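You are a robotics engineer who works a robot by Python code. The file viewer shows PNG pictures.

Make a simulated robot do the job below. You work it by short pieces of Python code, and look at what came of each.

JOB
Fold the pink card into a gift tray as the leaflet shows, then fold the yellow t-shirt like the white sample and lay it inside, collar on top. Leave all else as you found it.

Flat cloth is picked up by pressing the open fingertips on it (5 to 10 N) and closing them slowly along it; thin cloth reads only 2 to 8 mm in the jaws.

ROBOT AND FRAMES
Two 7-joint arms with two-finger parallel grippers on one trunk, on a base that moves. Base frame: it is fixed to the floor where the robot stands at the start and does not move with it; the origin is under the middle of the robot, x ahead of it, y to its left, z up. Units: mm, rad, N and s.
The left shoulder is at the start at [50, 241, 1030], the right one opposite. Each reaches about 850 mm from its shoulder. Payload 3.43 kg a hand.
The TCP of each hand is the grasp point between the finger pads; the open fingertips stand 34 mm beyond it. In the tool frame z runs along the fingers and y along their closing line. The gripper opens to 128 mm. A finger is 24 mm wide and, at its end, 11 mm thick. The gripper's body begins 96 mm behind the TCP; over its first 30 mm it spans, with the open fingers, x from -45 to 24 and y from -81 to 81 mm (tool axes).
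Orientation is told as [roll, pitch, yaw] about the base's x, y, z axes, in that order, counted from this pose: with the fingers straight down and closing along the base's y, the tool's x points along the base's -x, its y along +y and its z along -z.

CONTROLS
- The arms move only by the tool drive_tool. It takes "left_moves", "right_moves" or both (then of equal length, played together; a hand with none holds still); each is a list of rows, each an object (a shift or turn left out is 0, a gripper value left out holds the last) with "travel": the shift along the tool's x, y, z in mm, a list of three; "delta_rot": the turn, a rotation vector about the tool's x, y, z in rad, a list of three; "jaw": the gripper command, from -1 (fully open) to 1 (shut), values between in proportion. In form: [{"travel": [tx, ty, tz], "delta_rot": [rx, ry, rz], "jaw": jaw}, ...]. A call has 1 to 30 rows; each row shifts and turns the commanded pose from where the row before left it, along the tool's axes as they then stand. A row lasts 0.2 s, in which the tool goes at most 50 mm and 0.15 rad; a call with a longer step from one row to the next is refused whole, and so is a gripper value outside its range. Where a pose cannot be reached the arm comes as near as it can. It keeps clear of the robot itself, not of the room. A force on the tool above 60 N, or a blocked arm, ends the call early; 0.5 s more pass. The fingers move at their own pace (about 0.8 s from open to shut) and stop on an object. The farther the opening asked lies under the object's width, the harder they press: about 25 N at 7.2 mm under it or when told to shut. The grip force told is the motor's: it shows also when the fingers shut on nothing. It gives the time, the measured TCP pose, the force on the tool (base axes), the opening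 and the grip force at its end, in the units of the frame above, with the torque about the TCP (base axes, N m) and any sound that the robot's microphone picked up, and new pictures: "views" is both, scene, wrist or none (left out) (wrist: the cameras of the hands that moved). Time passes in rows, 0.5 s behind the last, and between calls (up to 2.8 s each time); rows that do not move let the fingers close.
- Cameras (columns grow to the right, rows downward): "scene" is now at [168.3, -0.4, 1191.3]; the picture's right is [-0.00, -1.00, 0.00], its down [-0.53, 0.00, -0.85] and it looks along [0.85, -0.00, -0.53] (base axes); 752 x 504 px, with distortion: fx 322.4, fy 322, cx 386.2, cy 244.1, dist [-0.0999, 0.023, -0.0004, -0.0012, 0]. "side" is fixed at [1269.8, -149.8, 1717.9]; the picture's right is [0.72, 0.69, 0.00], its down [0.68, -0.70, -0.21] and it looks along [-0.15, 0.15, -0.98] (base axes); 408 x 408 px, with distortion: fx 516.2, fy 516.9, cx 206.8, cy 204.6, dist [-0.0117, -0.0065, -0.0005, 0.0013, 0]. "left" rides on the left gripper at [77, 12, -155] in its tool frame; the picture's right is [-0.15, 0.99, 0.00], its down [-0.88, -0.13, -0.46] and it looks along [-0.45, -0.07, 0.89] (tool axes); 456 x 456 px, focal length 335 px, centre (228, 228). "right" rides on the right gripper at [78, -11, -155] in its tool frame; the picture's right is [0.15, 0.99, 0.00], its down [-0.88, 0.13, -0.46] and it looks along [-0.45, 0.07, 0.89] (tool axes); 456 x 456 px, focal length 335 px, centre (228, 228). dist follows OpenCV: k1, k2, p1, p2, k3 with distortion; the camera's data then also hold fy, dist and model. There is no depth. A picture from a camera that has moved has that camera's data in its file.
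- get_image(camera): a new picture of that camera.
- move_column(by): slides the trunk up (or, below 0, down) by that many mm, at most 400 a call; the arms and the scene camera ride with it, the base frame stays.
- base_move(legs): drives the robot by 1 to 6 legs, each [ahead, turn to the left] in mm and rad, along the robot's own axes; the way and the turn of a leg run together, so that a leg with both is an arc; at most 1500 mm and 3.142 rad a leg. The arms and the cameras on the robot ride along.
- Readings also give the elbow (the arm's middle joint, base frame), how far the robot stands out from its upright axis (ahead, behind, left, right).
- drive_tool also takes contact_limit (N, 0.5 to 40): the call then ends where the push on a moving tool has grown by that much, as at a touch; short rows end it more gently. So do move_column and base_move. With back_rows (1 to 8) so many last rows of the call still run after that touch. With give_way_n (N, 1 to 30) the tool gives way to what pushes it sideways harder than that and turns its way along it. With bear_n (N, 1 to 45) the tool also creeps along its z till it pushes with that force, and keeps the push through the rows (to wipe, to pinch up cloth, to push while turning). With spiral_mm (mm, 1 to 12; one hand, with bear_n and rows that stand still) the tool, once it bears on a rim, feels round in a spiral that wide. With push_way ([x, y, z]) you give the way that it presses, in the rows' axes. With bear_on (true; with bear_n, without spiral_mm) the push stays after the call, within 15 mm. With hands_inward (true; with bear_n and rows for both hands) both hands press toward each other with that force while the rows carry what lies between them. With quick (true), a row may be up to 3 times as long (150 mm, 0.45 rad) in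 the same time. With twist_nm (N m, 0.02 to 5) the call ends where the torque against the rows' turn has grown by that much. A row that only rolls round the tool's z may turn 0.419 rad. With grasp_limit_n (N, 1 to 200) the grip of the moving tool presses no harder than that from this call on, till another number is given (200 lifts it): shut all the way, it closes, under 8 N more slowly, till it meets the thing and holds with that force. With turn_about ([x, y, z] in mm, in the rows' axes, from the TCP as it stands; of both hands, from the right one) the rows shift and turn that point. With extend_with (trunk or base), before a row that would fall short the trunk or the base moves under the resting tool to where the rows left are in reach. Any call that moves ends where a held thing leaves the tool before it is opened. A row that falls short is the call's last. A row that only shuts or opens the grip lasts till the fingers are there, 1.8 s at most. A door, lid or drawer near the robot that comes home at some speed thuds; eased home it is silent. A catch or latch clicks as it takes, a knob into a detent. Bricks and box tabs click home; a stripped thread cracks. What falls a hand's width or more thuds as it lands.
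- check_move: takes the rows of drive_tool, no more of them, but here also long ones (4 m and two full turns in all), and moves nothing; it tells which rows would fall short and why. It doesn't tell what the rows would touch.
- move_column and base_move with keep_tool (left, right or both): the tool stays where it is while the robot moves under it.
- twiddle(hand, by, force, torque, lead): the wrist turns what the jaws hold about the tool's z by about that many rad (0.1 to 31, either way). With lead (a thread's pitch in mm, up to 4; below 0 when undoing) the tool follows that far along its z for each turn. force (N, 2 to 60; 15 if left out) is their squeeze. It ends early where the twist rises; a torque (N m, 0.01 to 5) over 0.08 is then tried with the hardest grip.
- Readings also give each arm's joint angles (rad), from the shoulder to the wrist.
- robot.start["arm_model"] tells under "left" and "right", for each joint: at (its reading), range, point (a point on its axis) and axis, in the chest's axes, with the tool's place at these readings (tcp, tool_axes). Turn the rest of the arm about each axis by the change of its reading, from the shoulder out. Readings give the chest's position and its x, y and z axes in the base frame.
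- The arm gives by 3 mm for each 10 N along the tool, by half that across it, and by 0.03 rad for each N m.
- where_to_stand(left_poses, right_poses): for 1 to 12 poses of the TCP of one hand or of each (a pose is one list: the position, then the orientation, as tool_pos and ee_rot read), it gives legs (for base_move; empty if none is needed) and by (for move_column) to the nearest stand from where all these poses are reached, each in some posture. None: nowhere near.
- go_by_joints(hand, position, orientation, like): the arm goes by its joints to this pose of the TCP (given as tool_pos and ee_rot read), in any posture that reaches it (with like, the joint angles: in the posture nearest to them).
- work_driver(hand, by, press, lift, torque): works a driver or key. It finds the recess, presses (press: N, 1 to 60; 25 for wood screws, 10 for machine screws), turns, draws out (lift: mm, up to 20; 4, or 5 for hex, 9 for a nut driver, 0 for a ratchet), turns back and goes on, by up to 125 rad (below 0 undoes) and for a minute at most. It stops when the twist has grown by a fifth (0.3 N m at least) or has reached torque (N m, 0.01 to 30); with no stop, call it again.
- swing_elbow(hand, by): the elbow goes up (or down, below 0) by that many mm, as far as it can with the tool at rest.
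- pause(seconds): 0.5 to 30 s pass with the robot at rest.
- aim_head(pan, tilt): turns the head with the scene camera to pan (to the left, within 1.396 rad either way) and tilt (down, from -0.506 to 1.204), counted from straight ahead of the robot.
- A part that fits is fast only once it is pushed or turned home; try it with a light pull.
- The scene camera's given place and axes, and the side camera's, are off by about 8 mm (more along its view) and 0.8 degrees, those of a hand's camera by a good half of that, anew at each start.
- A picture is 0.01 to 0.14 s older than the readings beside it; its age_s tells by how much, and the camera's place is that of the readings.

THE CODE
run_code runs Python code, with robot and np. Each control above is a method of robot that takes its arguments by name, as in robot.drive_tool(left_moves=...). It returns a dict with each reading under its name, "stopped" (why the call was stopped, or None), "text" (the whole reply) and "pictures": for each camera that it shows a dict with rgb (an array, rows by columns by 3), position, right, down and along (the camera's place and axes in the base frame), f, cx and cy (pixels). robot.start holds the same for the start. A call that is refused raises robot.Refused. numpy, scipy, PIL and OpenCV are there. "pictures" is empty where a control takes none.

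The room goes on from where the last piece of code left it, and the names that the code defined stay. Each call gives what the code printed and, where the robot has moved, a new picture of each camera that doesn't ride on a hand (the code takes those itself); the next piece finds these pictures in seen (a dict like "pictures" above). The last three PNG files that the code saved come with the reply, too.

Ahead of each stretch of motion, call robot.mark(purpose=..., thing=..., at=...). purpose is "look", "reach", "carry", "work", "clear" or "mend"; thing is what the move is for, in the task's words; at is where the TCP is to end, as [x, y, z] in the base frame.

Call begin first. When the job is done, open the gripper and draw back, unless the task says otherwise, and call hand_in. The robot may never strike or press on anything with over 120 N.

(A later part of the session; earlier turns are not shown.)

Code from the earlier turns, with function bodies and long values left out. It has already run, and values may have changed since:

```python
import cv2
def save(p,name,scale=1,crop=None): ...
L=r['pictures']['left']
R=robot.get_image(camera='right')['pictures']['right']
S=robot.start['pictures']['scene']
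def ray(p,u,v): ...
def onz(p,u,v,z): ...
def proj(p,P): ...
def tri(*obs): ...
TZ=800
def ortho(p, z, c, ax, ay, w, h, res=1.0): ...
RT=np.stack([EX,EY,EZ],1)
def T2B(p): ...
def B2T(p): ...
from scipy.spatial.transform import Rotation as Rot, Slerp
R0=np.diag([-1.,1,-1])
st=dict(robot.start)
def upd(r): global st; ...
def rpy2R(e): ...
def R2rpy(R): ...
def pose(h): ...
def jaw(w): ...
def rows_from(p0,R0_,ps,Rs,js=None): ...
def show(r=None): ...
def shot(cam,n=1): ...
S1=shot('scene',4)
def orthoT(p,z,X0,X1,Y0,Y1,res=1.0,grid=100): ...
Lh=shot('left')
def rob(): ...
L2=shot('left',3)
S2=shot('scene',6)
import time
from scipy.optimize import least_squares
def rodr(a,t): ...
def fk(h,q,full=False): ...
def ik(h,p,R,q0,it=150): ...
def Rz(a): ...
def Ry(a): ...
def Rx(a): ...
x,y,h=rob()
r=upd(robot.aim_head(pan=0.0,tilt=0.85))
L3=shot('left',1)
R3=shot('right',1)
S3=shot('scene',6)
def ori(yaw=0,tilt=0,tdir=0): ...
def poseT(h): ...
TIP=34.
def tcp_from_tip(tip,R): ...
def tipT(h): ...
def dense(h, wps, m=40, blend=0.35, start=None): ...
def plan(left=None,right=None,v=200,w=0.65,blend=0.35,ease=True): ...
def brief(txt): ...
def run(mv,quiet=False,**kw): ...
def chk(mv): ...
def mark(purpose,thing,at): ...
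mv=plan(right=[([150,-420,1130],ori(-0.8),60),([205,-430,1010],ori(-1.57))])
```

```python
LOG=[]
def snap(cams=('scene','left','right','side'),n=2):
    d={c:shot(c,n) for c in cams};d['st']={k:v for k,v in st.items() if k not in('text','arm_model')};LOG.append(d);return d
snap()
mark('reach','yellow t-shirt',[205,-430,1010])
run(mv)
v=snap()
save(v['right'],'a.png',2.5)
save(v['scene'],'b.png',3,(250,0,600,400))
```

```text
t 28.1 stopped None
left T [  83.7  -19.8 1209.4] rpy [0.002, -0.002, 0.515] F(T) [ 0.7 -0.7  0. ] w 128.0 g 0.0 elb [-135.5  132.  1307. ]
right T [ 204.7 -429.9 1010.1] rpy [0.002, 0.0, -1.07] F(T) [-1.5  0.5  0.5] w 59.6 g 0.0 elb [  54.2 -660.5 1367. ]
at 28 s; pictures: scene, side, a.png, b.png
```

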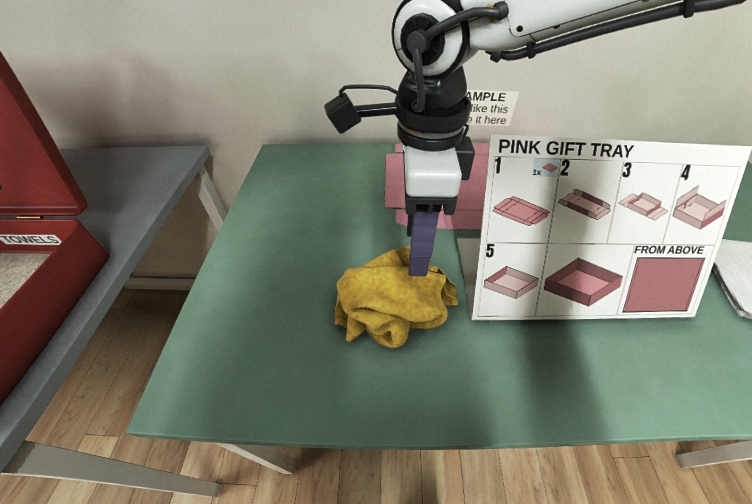

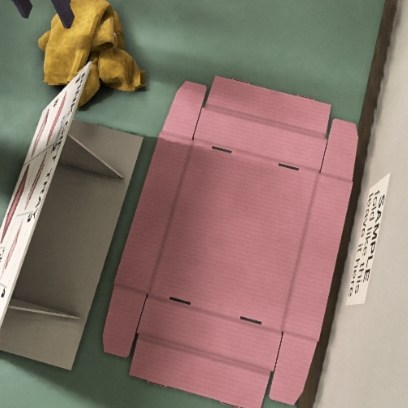

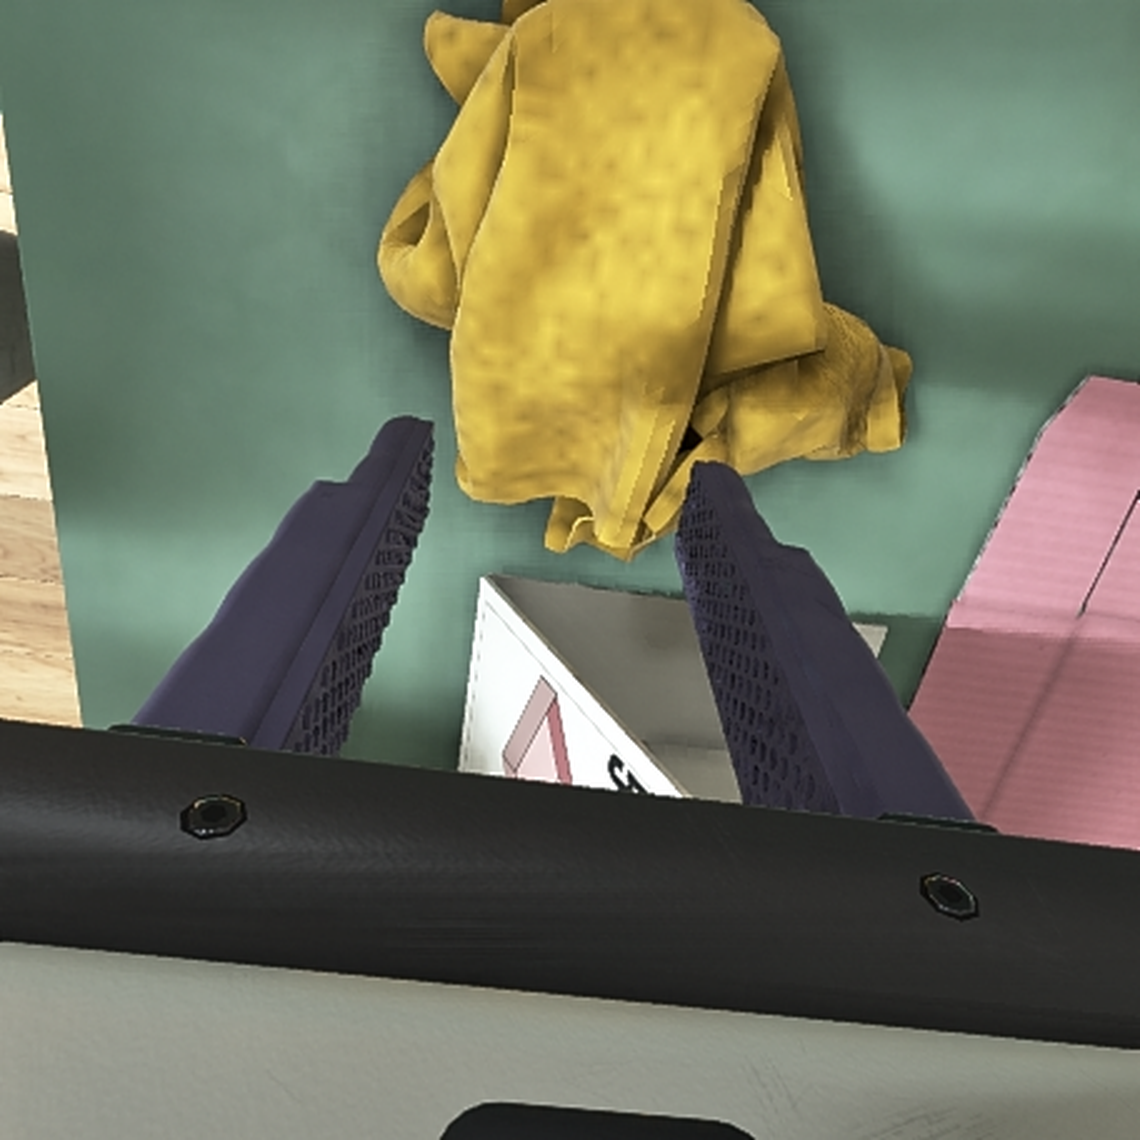

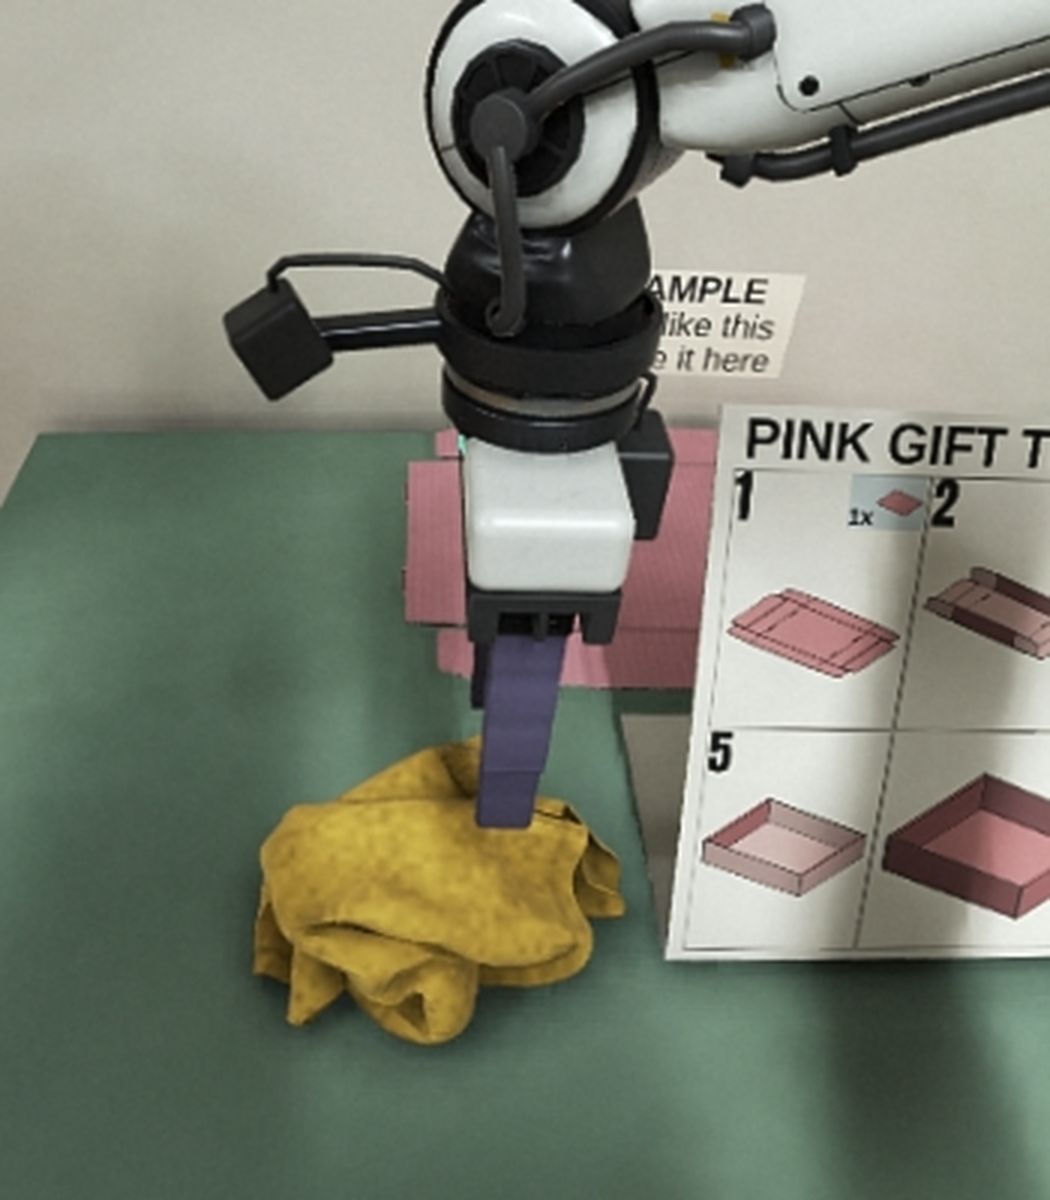

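```python
def triT(*o):
    X,e=tri(*o);return B2T(X),e
Rv=v['right']
print('hem corner',triT((S3,320+878/7,130+1020/7),(Rv,612/2.5,545/2.5)))
print('hem fold',triT((S3,320+885/7,130+1300/7),(Rv,462/2.5,490/2.5)))
print('sleeve',triT((S3,320+665/7,130+795/7),(Rv,903/2.5,447/2.5)))
print('leaflet corner',triT((S3,470+8/5,130+948/5),(Rv,482/2.5,576/2.5),(R3,(1167-684)/1.5,317/1.5)))
print('foot corner',triT((S3,320+960/7,130+757/7),(Rv,886/2.5,625/2.5)))
print('ear corner',triT((S3,320+532/7,130+655/7),(Rv,1087/2.5,377/2.5)))
print('seam',[B2T(onz(Rv,u/2.5,w/2.5,865)) for u,w in[(612,545),(660,420),(700,300),(740,150)]])
```

```text
hem corner (array([ 227.2, -481.1,  878.7]), [3.9, 3.9])
hem fold (array([ 167.5, -480.2,  849.4]), [3.0, 3.0])
sleeve (array([ 347.1, -440.9,  824.7]), [6.1, 6.1])
leaflet corner (array([ 181.9, -535.5,  813.4]), [7.7, 5.3, 5.9])
foot corner (array([ 369.5, -529.9,  819.4]), [5.7, 5.7])
ear corner (array([ 424.5, -403.9,  804.4]), [6.9, 6.9])
seam [array([ 230.5, -491.5,  865. ]), array([ 239.4, -438.6,  865. ]), array([ 244.8, -394.6,  865. ]), array([ 247.5, -347.3,  865. ])]
at 28 s; pictures: none, as the robot has not moved
```

```python
def fingerpts(s,h):
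    p=np.array(s[h+'_tool_pos']);R=rpy2R(s[h+'_ee_rot']);w=s[h+'_grip_width']/2
    out=[]
    for sg in(-1,1):
        out.append([p+R@np.array([x,sg*y,34]) for x,y in[(12,w),(12,w+11),(-12,w+11),(-12,w)]])
    return np.array(out)
def zoom(p,c,hw,sc,pts=None,lines=None,ticks=True):
    u0,v0=int(round(c[0]-hw)),int(round(c[1]-hw))
    M=np.array([[1/sc,0,u0+0.5/sc-0.5],[0,1/sc,v0+0.5/sc-0.5]])
    im=cv2.warpAffine(p['rgb'],M,(int(2*hw*sc),int(2*hw*sc)),flags=cv2.INTER_CUBIC|cv2.WARP_INVERSE_MAP)
    f=lambda q:(int(round((q[0]-u0+0.5)*sc-0.5)),int(round((q[1]-v0+0.5)*sc-0.5)))
    if ticks:
        for u in range(int(np.ceil(u0/10)*10),int(u0+2*hw),10):
            x=f((u,0))[0];cv2.line(im,(x,0),(x,8),(255,0,0),1);cv2.putText(im,str(u),(x-12,20),0,0.4,(255,0,0),1)
            for w in range(int(np.ceil(v0/10)*10),int(v0+2*hw),10): cv2.circle(im,f((u,w)),1,(255,0,0),-1)
        for w in range(int(np.ceil(v0/10)*10),int(v0+2*hw),10):
            y=f((0,w))[1];cv2.line(im,(0,y),(8,y),(255,0,0),1);cv2.putText(im,str(w),(10,y+4),0,0.4,(255,0,0),1)
    if pts is not None:
        for q in pts: cv2.drawMarker(im,f(q),(0,255,255),cv2.MARKER_CROSS,9,1)
    if lines is not None:
        for l in lines: cv2.polylines(im,[np.array([f(q) for q in l],np.int32)],True,(0,255,255),1)
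    return im
def tile(ims,nc=4):
    ims=list(ims)
    while len(ims)%nc: ims.append(np.zeros_like(ims[0]))
    return np.vstack([np.hstack(ims[i:i+nc]) for i in range(0,len(ims),nc)])
ims=[]
for p,s,hs in[(S,robot.start,['left','right']),(v['scene'],v['st'],['right']),(v['side'],v['st'],['right']),(L,robot.start,['left']),(R,robot.start,['right']),(Rv,v['st'],['right'])]:
    for h in hs:
        for f in fingerpts(s,h):
            q=proj(p,f);ims.append(zoom(p,q.mean(0),28,6,lines=[q]))
save(tile(ims),'a.png')
```

```text
at 28 s; pictures: a.png
```

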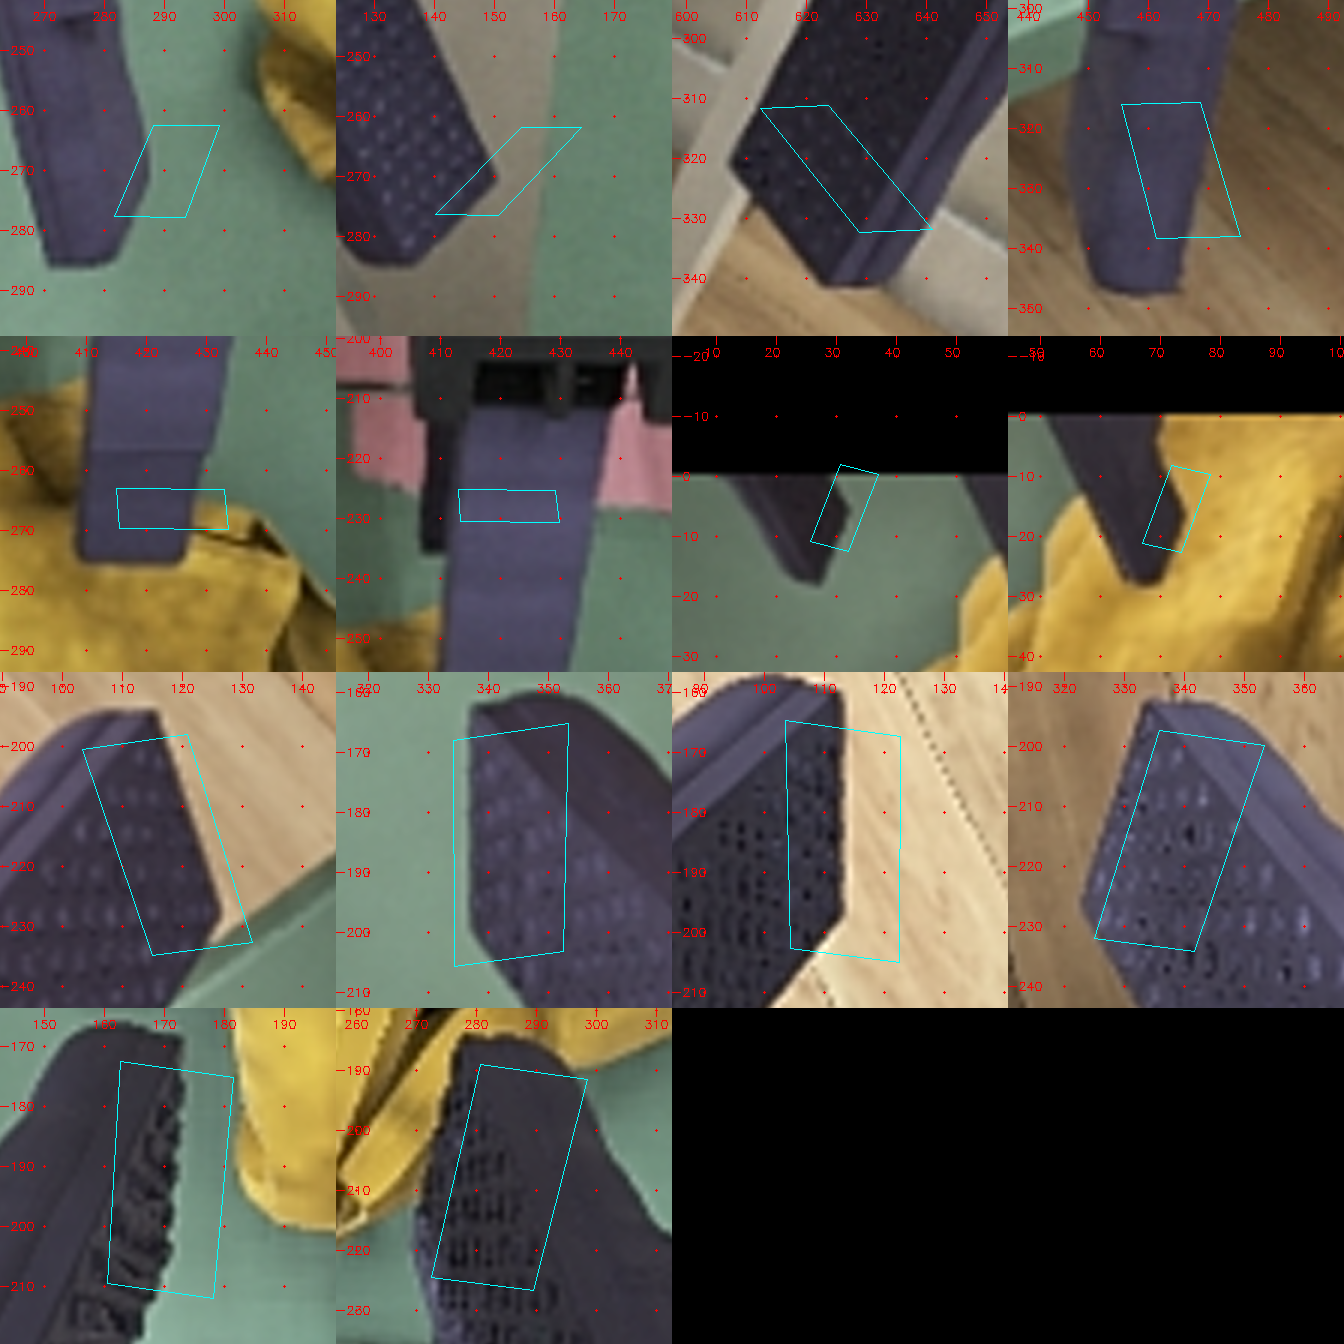

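```python
Dv=shot('side',6)
PTS=dict(tfl=[-12,-10,800],tbl=[757,0,800],tfr=[-8,-1510,800],lbl=[186,-534,803],lbr=[190,-960,803],ltl=[335,-535,1074],fbl=[378,-530,803],cn=[475,-380,802],cf=[705,-380,802],sn=[525,-517,802],ear=[425,-405,802])
VW=dict(S=S,S1=S1,S2=S2,S3=S3,L=L,Lh=Lh,L2=L2,L3=L3,R3=R3,Rv=Rv,D=Dv)
want=[('tfl','S'),('tfl','S1'),('tfl','S3'),('tfl','L'),('tfl','Lh'),('tfl','L3'),('tbl','S1'),('tbl','S3'),('tfr','S1'),('tfr','S2'),('tfr','L2'),('lbl','S1'),('lbl','S3'),('lbl','R3'),('lbl','Rv'),('lbr','S1'),('lbr','S3'),('ltl','S1'),('ltl','S3'),('ltl','D'),('fbl','S3'),('fbl','Rv'),('fbl','D'),('cn','S1'),('cn','S3'),('cn','L3'),('cn','D'),('cf','S1'),('cf','S3'),('cf','D'),('ear','S3'),('ear','Rv'),('ear','D'),('sn','S3'),('sn','D'),('tbl','S')]
ims=[]
for a,b in want:
    q=proj(VW[b],T2B(PTS[a]))[0];im=zoom(VW[b],q,16,7);cv2.putText(im,a+' '+b,(60,215),0,0.6,(0,0,255),2);ims.append(im)
save(tile(ims,6),'a.png')
```

```text
at 28 s; pictures: a.png
```

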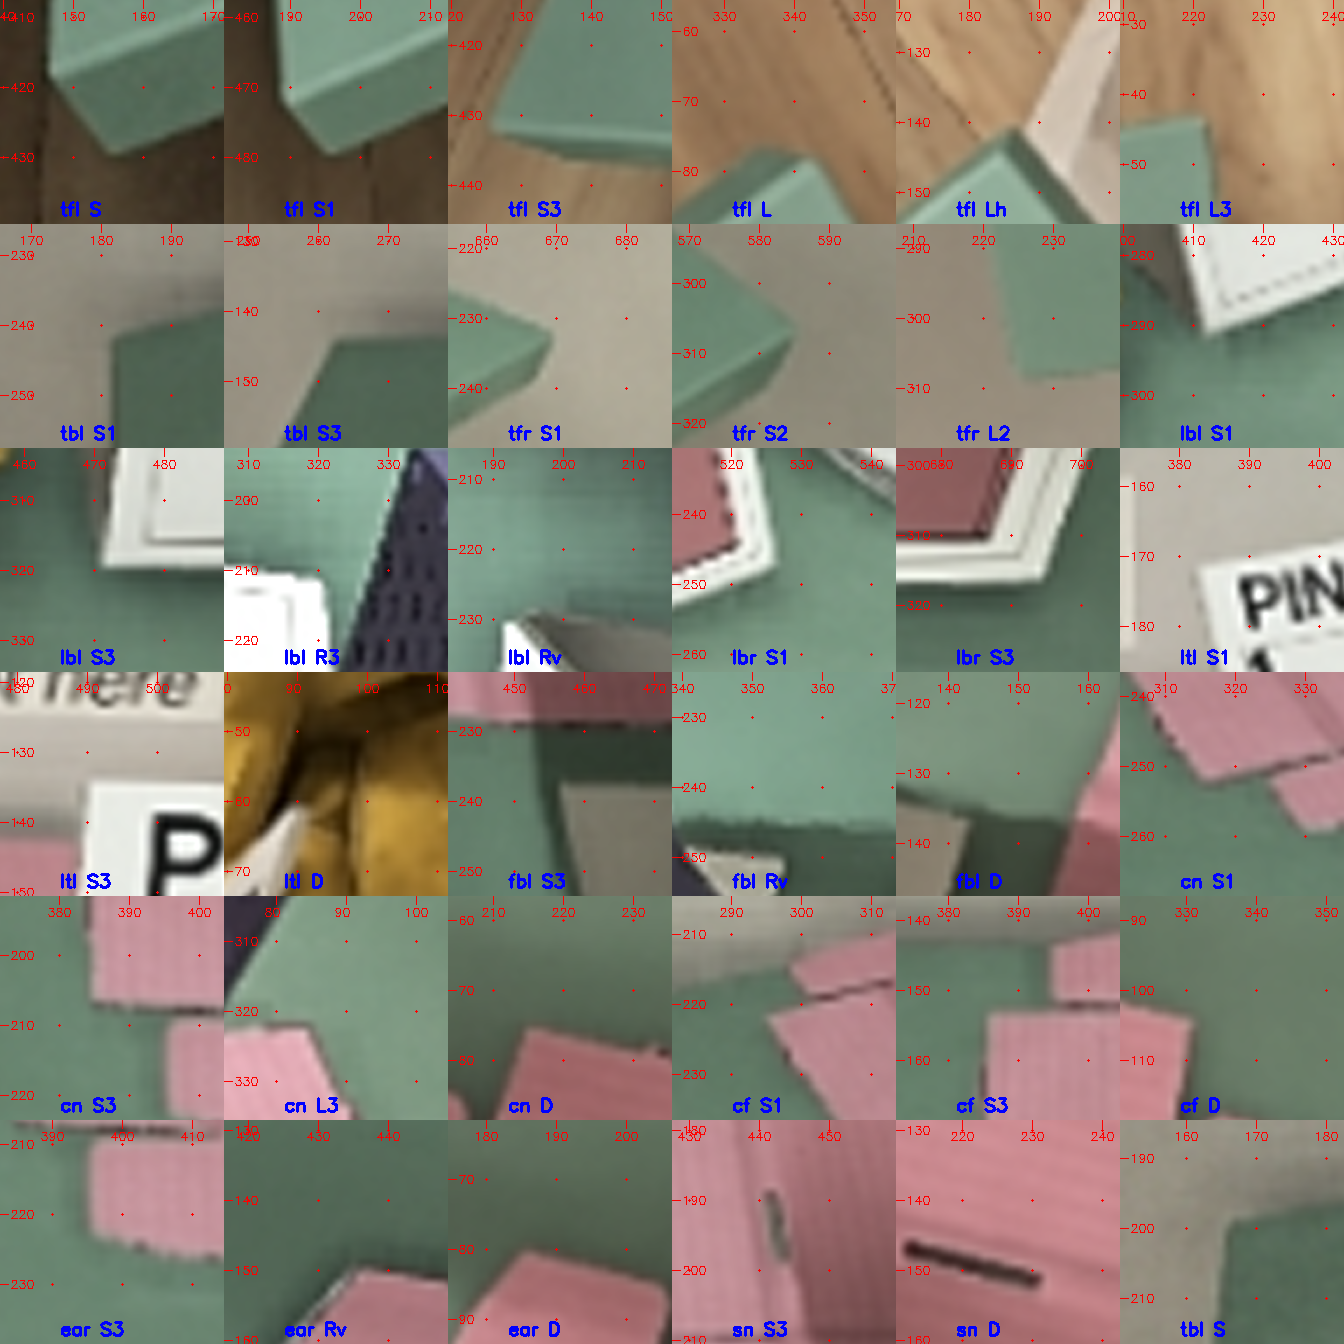

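```python
obs=[('tfl','S',146.8,418.3),('tfl','S1',189,472),('tfl','S3',125.7,432.3),('tfl','L',342,78),('tfl','Lh',184.2,143.5),('tfl','L3',221.3,43.2),
('tbl','S1',181.6,242.2),('tbl','S3',262.2,144.3),('tbl','S',165.7,199.3),('tfr','S1',669.3,232.5),('tfr','S2',585,306.5),('tfr','L2',225.8,308.5),
('lbl','S1',411.7,291.3),('lbl','S3',471.2,319.5),('lbl','R3',320.4,211.4),('lbl','Rv',191.4,230.3),('lbr','S1',526.4,247.2),('lbr','S3',694.2,316.4),
('ltl','S1',382.8,171.8),('ltl','S3',490.2,134.2),('ltl','D',90.3,60.3),('fbl','S3',456.5,237.6),('fbl','Rv',354.4,250.2),('fbl','D',143,136.5),
('cn','S1',315.5,252.2),('cn','S3',384.7,206.8),('cn','L3',84.6,322.3),('cn','D',214.8,75.3),('cf','S1',295,221.8),('cf','S3',385.7,153.2),('cf','D',330.8,104.1),
('ear','S3',395.4,223),('ear','Rv',435.5,149.8),('ear','D',185.5,80.2),('sn','S3',442.7,193.7),('sn','D',221.5,149.2)]
camof=lambda n:{'S':'scene','L':'left','R':'right','D':'side'}[n[0]]
OBS=[(a,camof(b),VW[b],np.array([u,w])) for a,b,u,w in obs]
FOBS=[]
def addf(cam,p,s,h,sg,k,u,w): FOBS.append((cam,p,fingerpts(s,h)[(sg+1)//2][k],np.array([u,w])))
s0=robot.start
addf('scene',S,s0,'left',-1,0,270.5,285.7);addf('scene',S,s0,'left',1,0,136.5,284.7);addf('scene',S,s0,'left',1,3,150.3,270.5)
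addf('scene',S,s0,'right',-1,3,607.2,321);addf('scene',S,s0,'right',-1,0,623.5,341.2);addf('scene',S,s0,'right',1,0,465.5,347.2)
addf('scene',v['scene'],v['st'],'right',-1,1,408.3,275.7);addf('scene',v['scene'],v['st'],'right',-1,2,426.5,275.8);addf('scene',v['scene'],v['st'],'right',1,0,406.8,235.7)
addf('side',v['side'],v['st'],'right',-1,3,27.3,18.5);addf('side',v['side'],v['st'],'right',1,2,69.3,28.2)
for a in[(-1,0,115.7,194),(-1,3,126.3,227.5),(1,0,337,162.5),(1,3,337,199.5)]:addf('left',L,s0,'left',*a)
for a in[(-1,0,113.3,160),(-1,3,113.5,197),(1,0,333.2,193),(1,3,322.7,226.5)]:addf('right',R,s0,'right',*a)
for a in[(-1,0,173,168.5),(1,0,277,184.5)]:addf('right',Rv,v['st'],'right',*a)
print([ (proj(p,P)[0]-q).round(1).tolist() for c,p,P,q in FOBS if c=='side'])
CAMS=['scene','left','right','side'];CAL={c:np.zeros(6) for c in CAMS}
def corr(p,d):
    A=np.stack([p['right'],p['down'],p['along']],1);q=dict(p)
    q['position']=np.array(p['position'])+A@d[:3];A2=A@Rot.from_rotvec(d[3:]).as_matrix()
    q['right'],q['down'],q['along']=A2.T;return q
ZOFF=dict(tfl=0,tbl=0,tfr=0,cn=2,cf=2,ear=2,sn=2)
ZPRIOR=[800,30]
def calib():
    names=sorted({o[0] for o in OBS})
    def res(x):
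        d={c:x[6*i:6*i+6]*np.array([1,1,1,.002,.002,.002]) for i,c in enumerate(CAMS)};P={n:x[25+3*i:28+3*i] for i,n in enumerate(names)};out=[[(x[24]-ZPRIOR[0])/ZPRIOR[1]]]
        for a,c,p,q in OBS: out.append((proj(corr(p,d[c]),T2B(P[a]))[0]-q)/0.7)
        for c,p,X,q in FOBS: out.append((proj(corr(p,d[c]),X)[0]-q)/1.0)
        for c in CAMS:
            k=1 if c in('scene','side') else .55;out.append(d[c]/(k*np.array([6,6,10,.011,.011,.011])))
        for n in names:
            if n in ZOFF: out.append([(P[n][2]-x[24]-ZOFF[n])/1.0])
        return np.concatenate(out)
    x0=np.r_[np.zeros(24),800,np.concatenate([PTS[n] for n in names])]
    s=least_squares(res,x0,loss='soft_l1');x=s.x
    for i,c in enumerate(CAMS):CAL[c]=x[6*i:6*i+6]*np.array([1,1,1,.002,.002,.002]);print(c,CAL[c][:3],np.degrees(CAL[c][3:]).round(2).tolist())
    print('z',x[24],'rms',np.sqrt(np.mean(s.fun**2)))
    for i,n in enumerate(names):PTS[n]=x[25+3*i:28+3*i];print(n,PTS[n])
    print(s.fun[1:1+2*len(OBS)+2*len(FOBS)].round(1))
    return x[24]
zt=calib()
```

```text
[[4.6, -6.1], [4.2, -5.6]]
scene [ 6.3 -3.8  5.6] [0.54, 0.49, 0.07]
left [2.3 0.9 6.5] [-0.43, -0.42, -0.14]
right [0.7 3.  6.3] [0.12, 0.76, -0.19]
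side [ 1.1 -1.2 -1.4] [0.36, 0.3, 0.44]
z 816.2622118024977 rms 0.6054308597359292
cf [ 699.2 -385.3  818.2]
cn [ 474.7 -384.5  818.3]
ear [ 423.4 -408.7  818.2]
fbl [ 378.3 -536.7  819.9]
lbl [ 184.4 -536.5  822.8]
lbr [ 186.1 -962.6  819.2]
ltl [ 335.3 -536.  1083. ]
sn [ 523.8 -523.6  818.5]
tbl [750.  -21.6 816.3]
tfl [ -4.6 -19.4 816.1]
tfr [   -8.3 -1518.    816.2]
[ 0.2  0.5  0.7  0.3 -0.5 -0.6  0.9 -0.1 -0.1  0.5 -0.7 -0.2 -0.3 -0.5  0.   0.2  0.2  0.3  0.1  0.2 -0.  -0.3 -0.1 -0.1  0.9 -0.6  0.8  0.3  0.4  0.1  0.4
 -0.7  0.4 -0.1 -0.2 -0.  -0.3 -0.3 -0.1  0.1 -0.2  0.2  0.1  0.2 -0.1  0.2  0.4 -0.3 -0.4  0.5 -0.   0.1 -0.3  0.3  0.   0.1 -0.5 -0.2  0.3  0.1 -0.1  0.
  0.1 -0.6 -0.1 -0.2 -0.2  0.2 -0.1  0.4  0.1  0.1 -0.9  0.1 -0.3 -0.3  0.7 -1.3 -0.6 -1.1 -0.2  0.3  0.9  0.9 -0.2  0.2  0.2  0.2 -0.5  0.3  0.2 -0.4 -0.2
 -0.1  0.2 -1.4  1.2  0.9 -0.5 -0.9 -0.4  1.4 -0.1  0.  -0.3  2.4  0.1 -0.6 -0.7  1.7  1.3 -0.  -0.2 -1. ]
at 28 s; pictures: none, as the robot has not moved
```

```python
sh=np.array([-5,-19.5,0]);O=T2B(sh);TZ=816.
for n in PTS:PTS[n]=np.array(PTS[n])-sh
def shot(cam,n=1):
    ps=[robot.get_image(camera=cam)['pictures'][cam] for i in range(n)]
    p=dict(ps[-1]);p['rgb']=np.mean([q['rgb'] for q in ps],0).round().astype(np.uint8)
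    q=corr(p,CAL[cam]);q['raw']=p;return q
S3c=corr(S3,CAL['scene']);v=snap();Rv=v['right'];Dc=corr(Dv,CAL['side'])
print('hem corner',triT((S3c,320+878/7,130+1020/7),(Rv,612/2.5,545/2.5)))
print('hem fold',triT((S3c,320+885/7,130+1300/7),(Rv,462/2.5,490/2.5)))
print('seam',[B2T(onz(Rv,u/2.5,w/2.5,880)) for u,w in[(612,545),(660,420),(700,300),(740,150)]])
print(rob())
save(orthoT(Dc,TZ+2,360,800,-1000,-330,0.5,50),'a.png')
save(np.hstack([orthoT(Dc,880,100,400,-560,-260,0.6,50),orthoT(S3c,880,100,400,-560,-260,0.6,50),orthoT(Rv,880,100,400,-560,-260,0.6,50)]),'b.png')
```

```text
hem corner (array([ 238.6, -467.6,  881.2]), [1.0, 1.0])
hem fold (array([ 179.9, -466.6,  852.2]), [1.5, 1.5])
seam [array([ 238.4, -467.1,  880. ]), array([ 246.4, -417.6,  880. ]), array([ 251.2, -376.3,  880. ]), array([ 253.3, -332. ,  880. ])]
[-239.1 -365.4    0. ]
at 28 s; pictures: a.png, b.png
```

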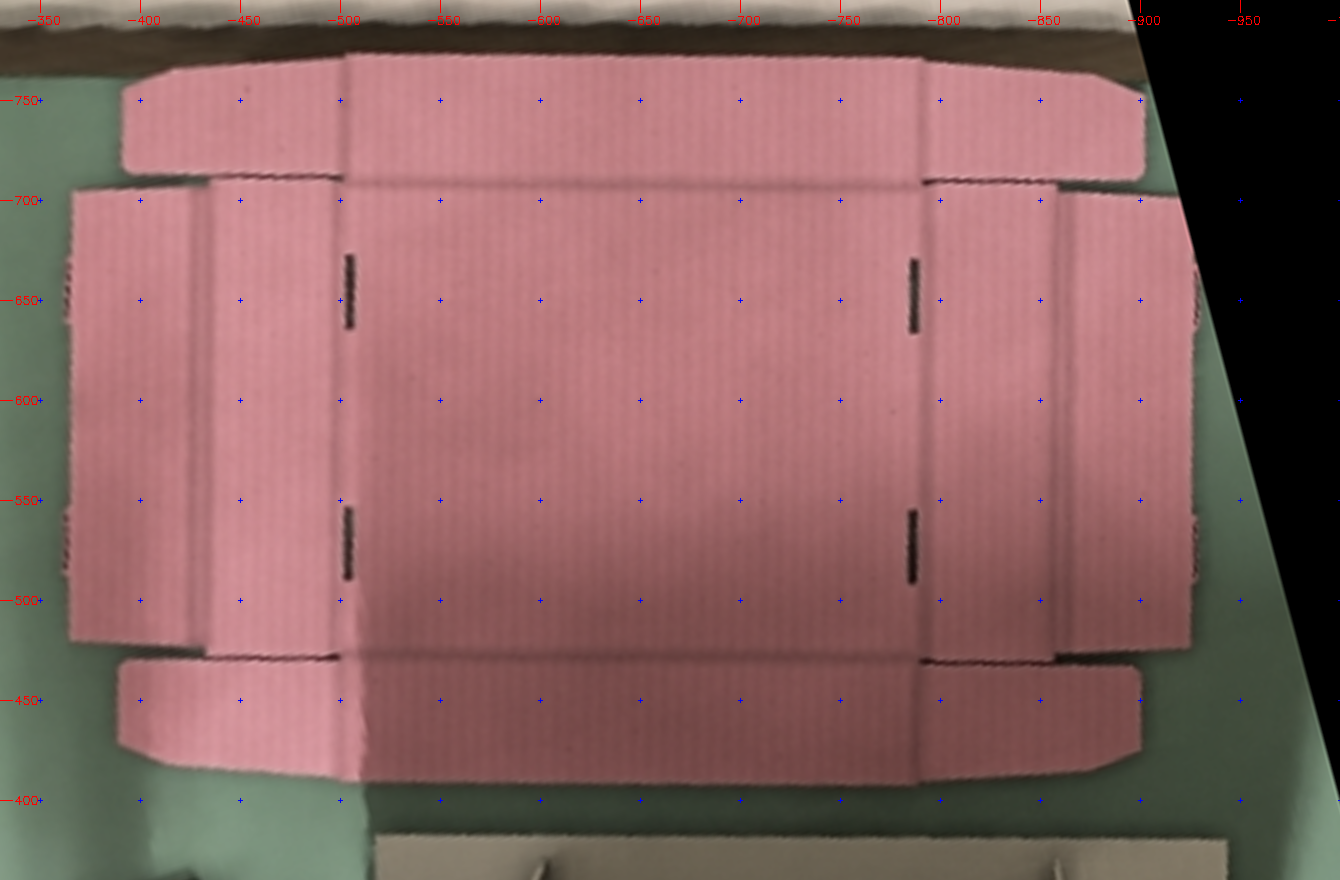

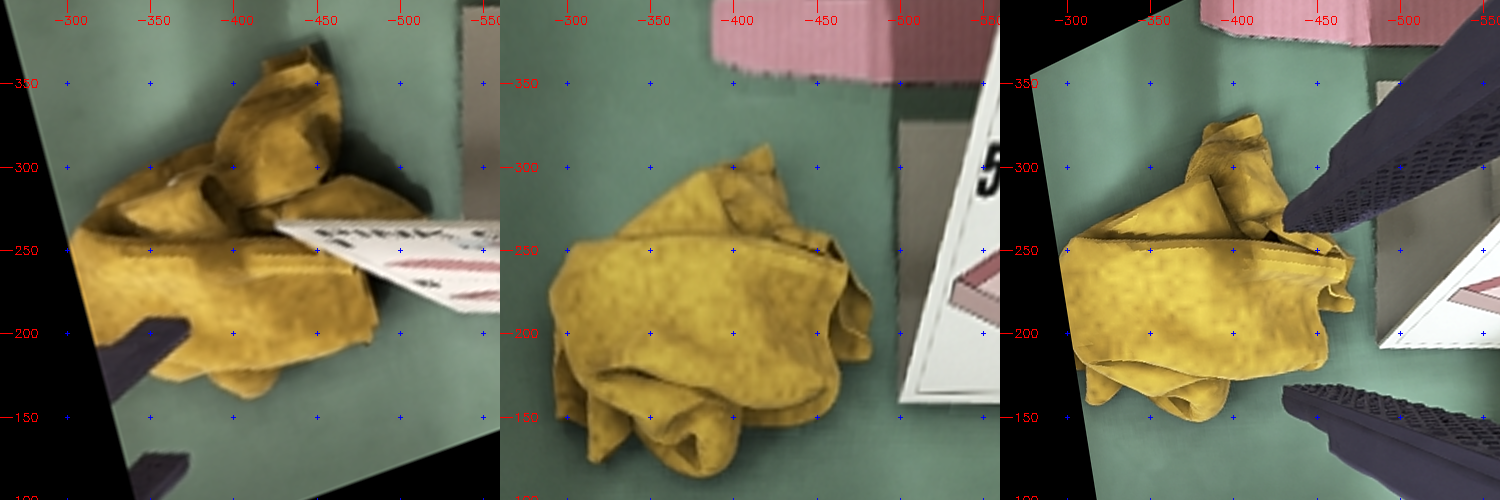

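```python
def grip(h,w=0,n=1,**kw):
    return run({h+'_moves':[{'jaw':jaw(w)}]+[{}]*(n-1)},**kw)
mark('reach','yellow t-shirt',[238,-448,892])
mv=plan(right=[([238,-448,950],ori(-1.57)),([238,-448,892],None)],v=130)
run(mv,quiet=True)
grip('right',0)
v=snap(('right','scene'));save(v['right'],'a.png',2)
mv=plan(right=[([215,-430,1020],None),([150,-420,1370],None)],v=180);chk(mv)
```

```text
t 32.6 stopped None
left T [  88.7   -0.3 1209.4] rpy [0.002, -0.002, 0.515] F(T) [ 0.4 -0.8  0.4] w 128.0 g 0.1 elb [-130.5  151.5 1307. ]
right T [ 238.  -447.8  892.3] rpy [0.002, 0.0, -1.068] F(T) [-1.2 -0.8  1.4] w 5.7 g 15.8 elb [ 102.3 -674.8 1272. ]
left_mean force [0.7, -0.58, 0.39]
right_mean force [-0.7, -1.2, 1.43]
15 rows: every row is in reach
at 33 s; pictures: scene, side, a.png
```

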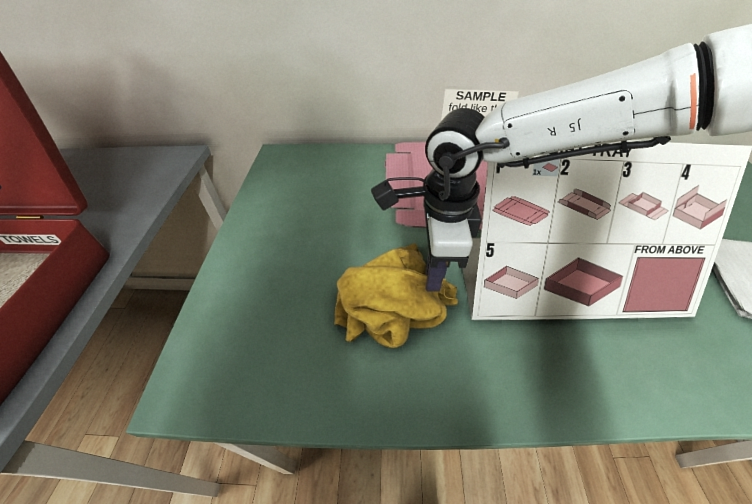

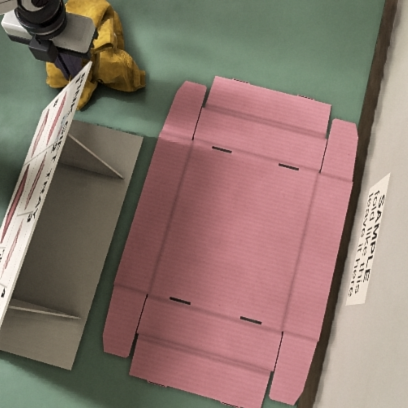

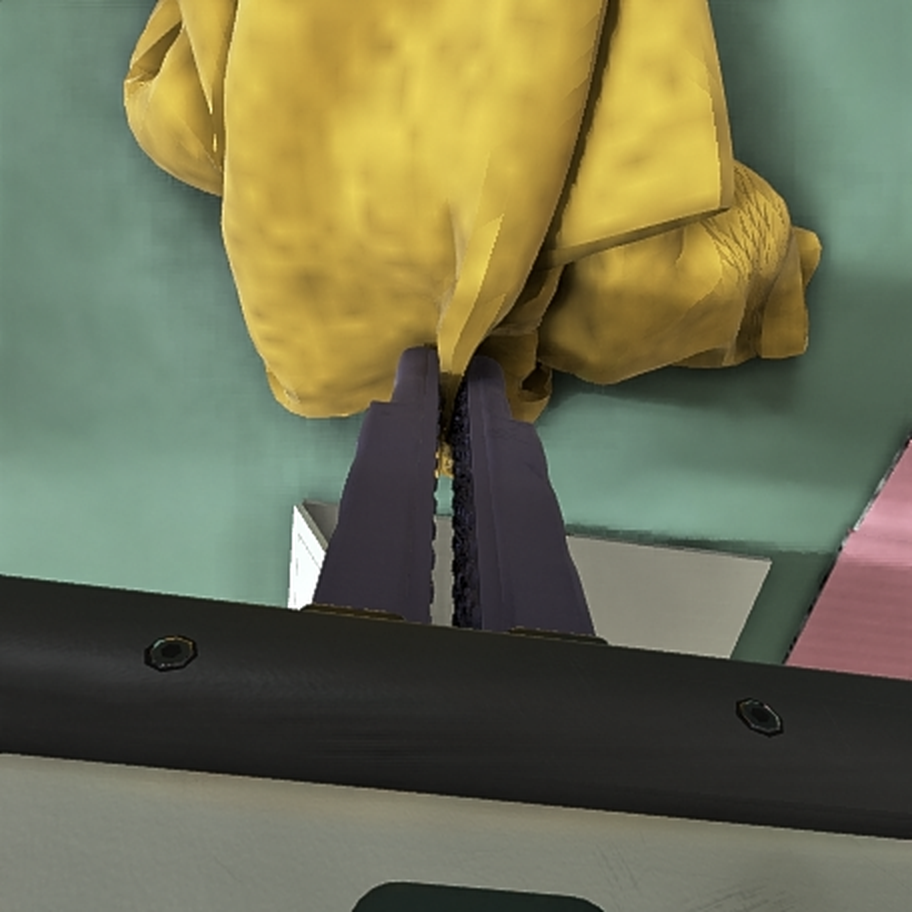

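```python
mark('carry','yellow t-shirt',[150,-420,1370])
t0=time.time();run(mv);print(time.time()-t0)
v=snap();save(v['right'],'a.png',2);save(v['scene'],'b.png',2.5,(200,0,600,504))
```

```text
t 36.1 stopped None
left T [  88.6   -0.3 1209.5] rpy [0.002, -0.002, 0.515] F(T) [0.3 0.1 0. ] w 128.0 g 0.0 elb [-131.3  152.  1308. ]
right T [ 151.8 -419.7 1370.5] rpy [0.0, -0.002, -1.068] F(T) [-1.2 -0.5  0. ] w 5.7 g 15.4 elb [ -58.4 -578.9 1462. ]
43.06109261512756
at 39 s; pictures: scene, side, a.png, b.png
```

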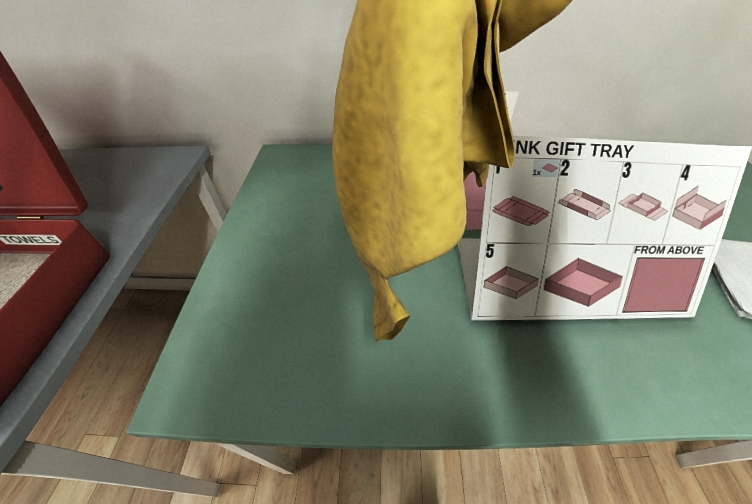

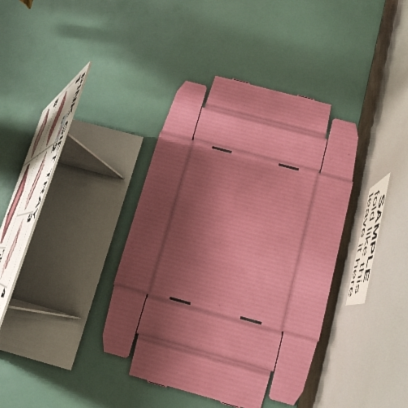

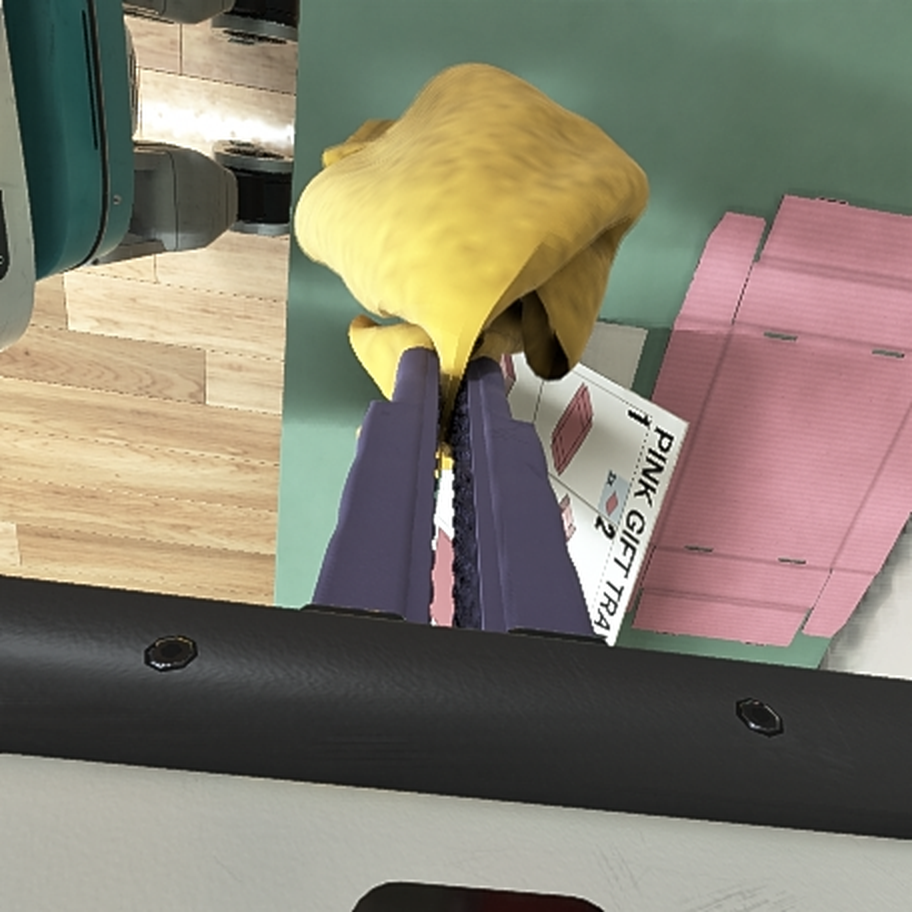

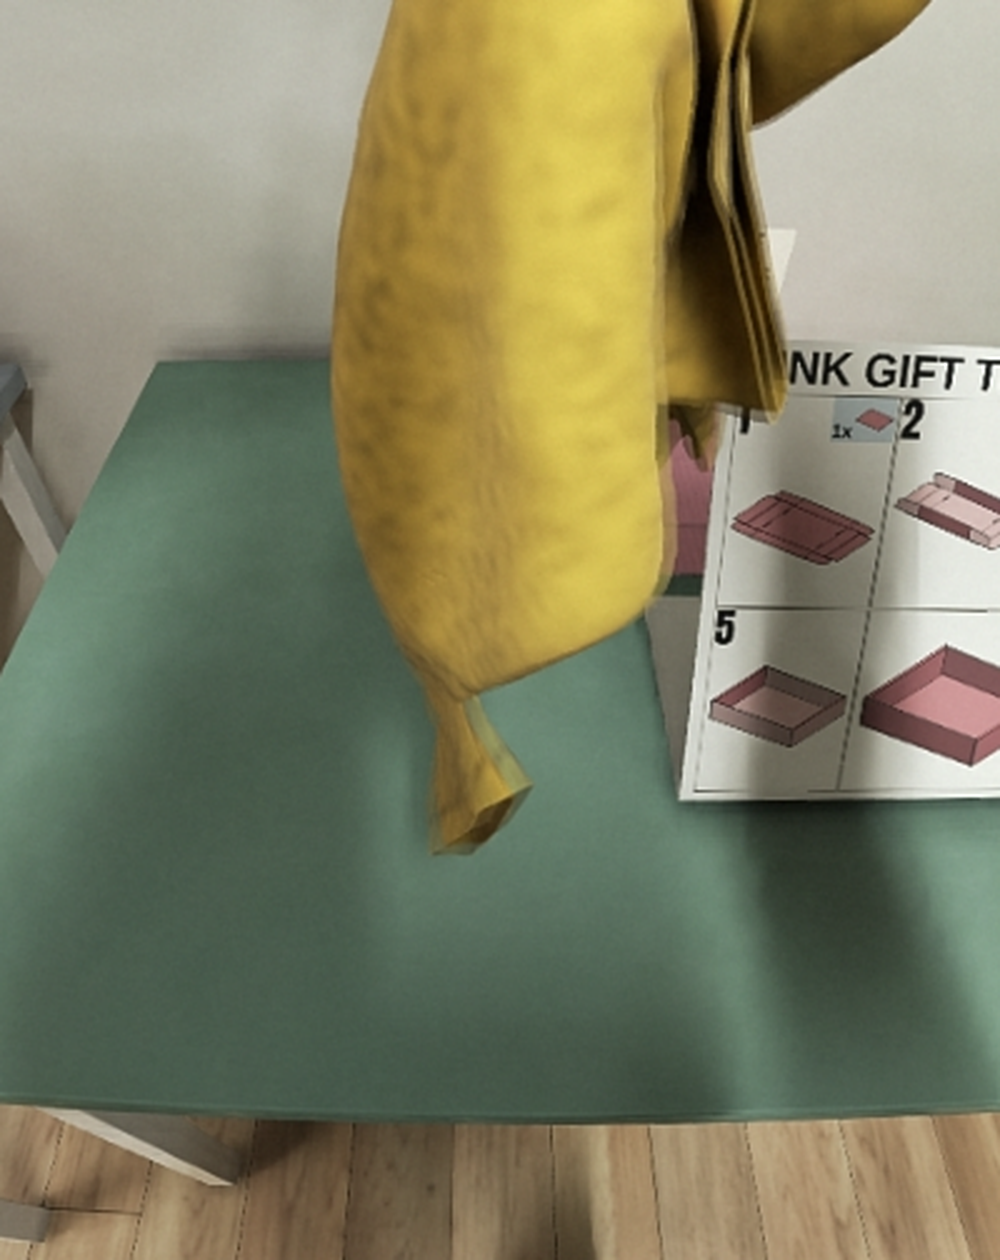

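```python
mark('carry','yellow t-shirt',[95,-985,885])
mv=plan(right=[([100,-575,1385],None),([95,-640,1280],None),([95,-985,885],None)],v=190,blend=0.3);c=chk(mv)
if 'every row' in c['text']:
    run(mv);v=snap();save(v['right'],'a.png',2)
```

```text
23 rows: right hand would fall short: row 5 (row 5: joint 1, 6 at its end (1 is at the shoulder); short by 18.0 mm and 0.0 rad; another posture of the arm reaches the last pose; with extend_with the robot looks for a place from which the rows are in reach)
at 39 s; pictures: scene, side
```

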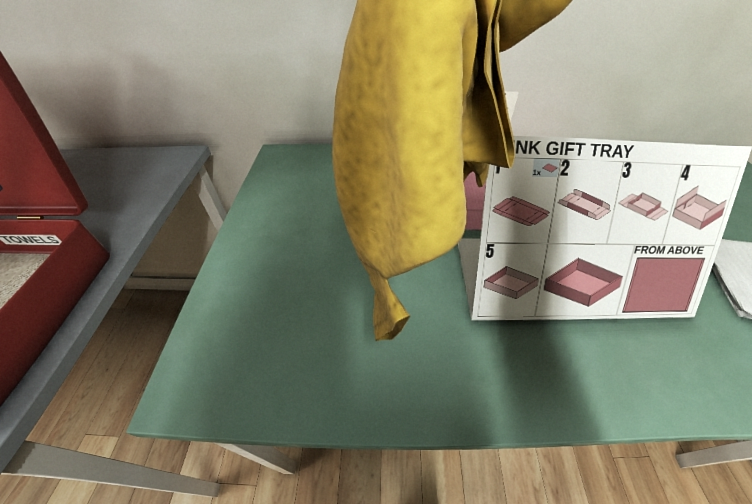

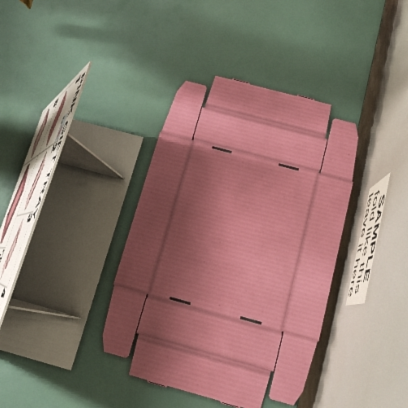

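```python
mv=plan(right=[([105,-575,1385],ori(-1.57,0.35,-0.3)),([100,-640,1280],ori(-1.57,0.35,-0.3)),([95,-985,885],ori(-1.57,0.1,-0.3))],v=190,blend=0.3);c=chk(mv)
if 'every row' in c['text']:
    run(mv);v=snap();save(v['right'],'a.png',2)
```

```text
23 rows: every row is in reach
t 43.9 stopped None
left T [  88.6   -0.3 1209.4] rpy [0.002, -0.002, 0.515] F(T) [ 1.2  1.2 -0.8] w 128.0 g 0.0 elb [-131.3  152.  1307. ]
right T [  94.8 -984.3  884.3] rpy [0.094, -0.024, -1.073] F(T) [-1.  -1.2  0.6] w 5.7 g 15.8 elb [-219.9 -913.4 1141. ]
at 44 s; pictures: scene, side, a.png
```

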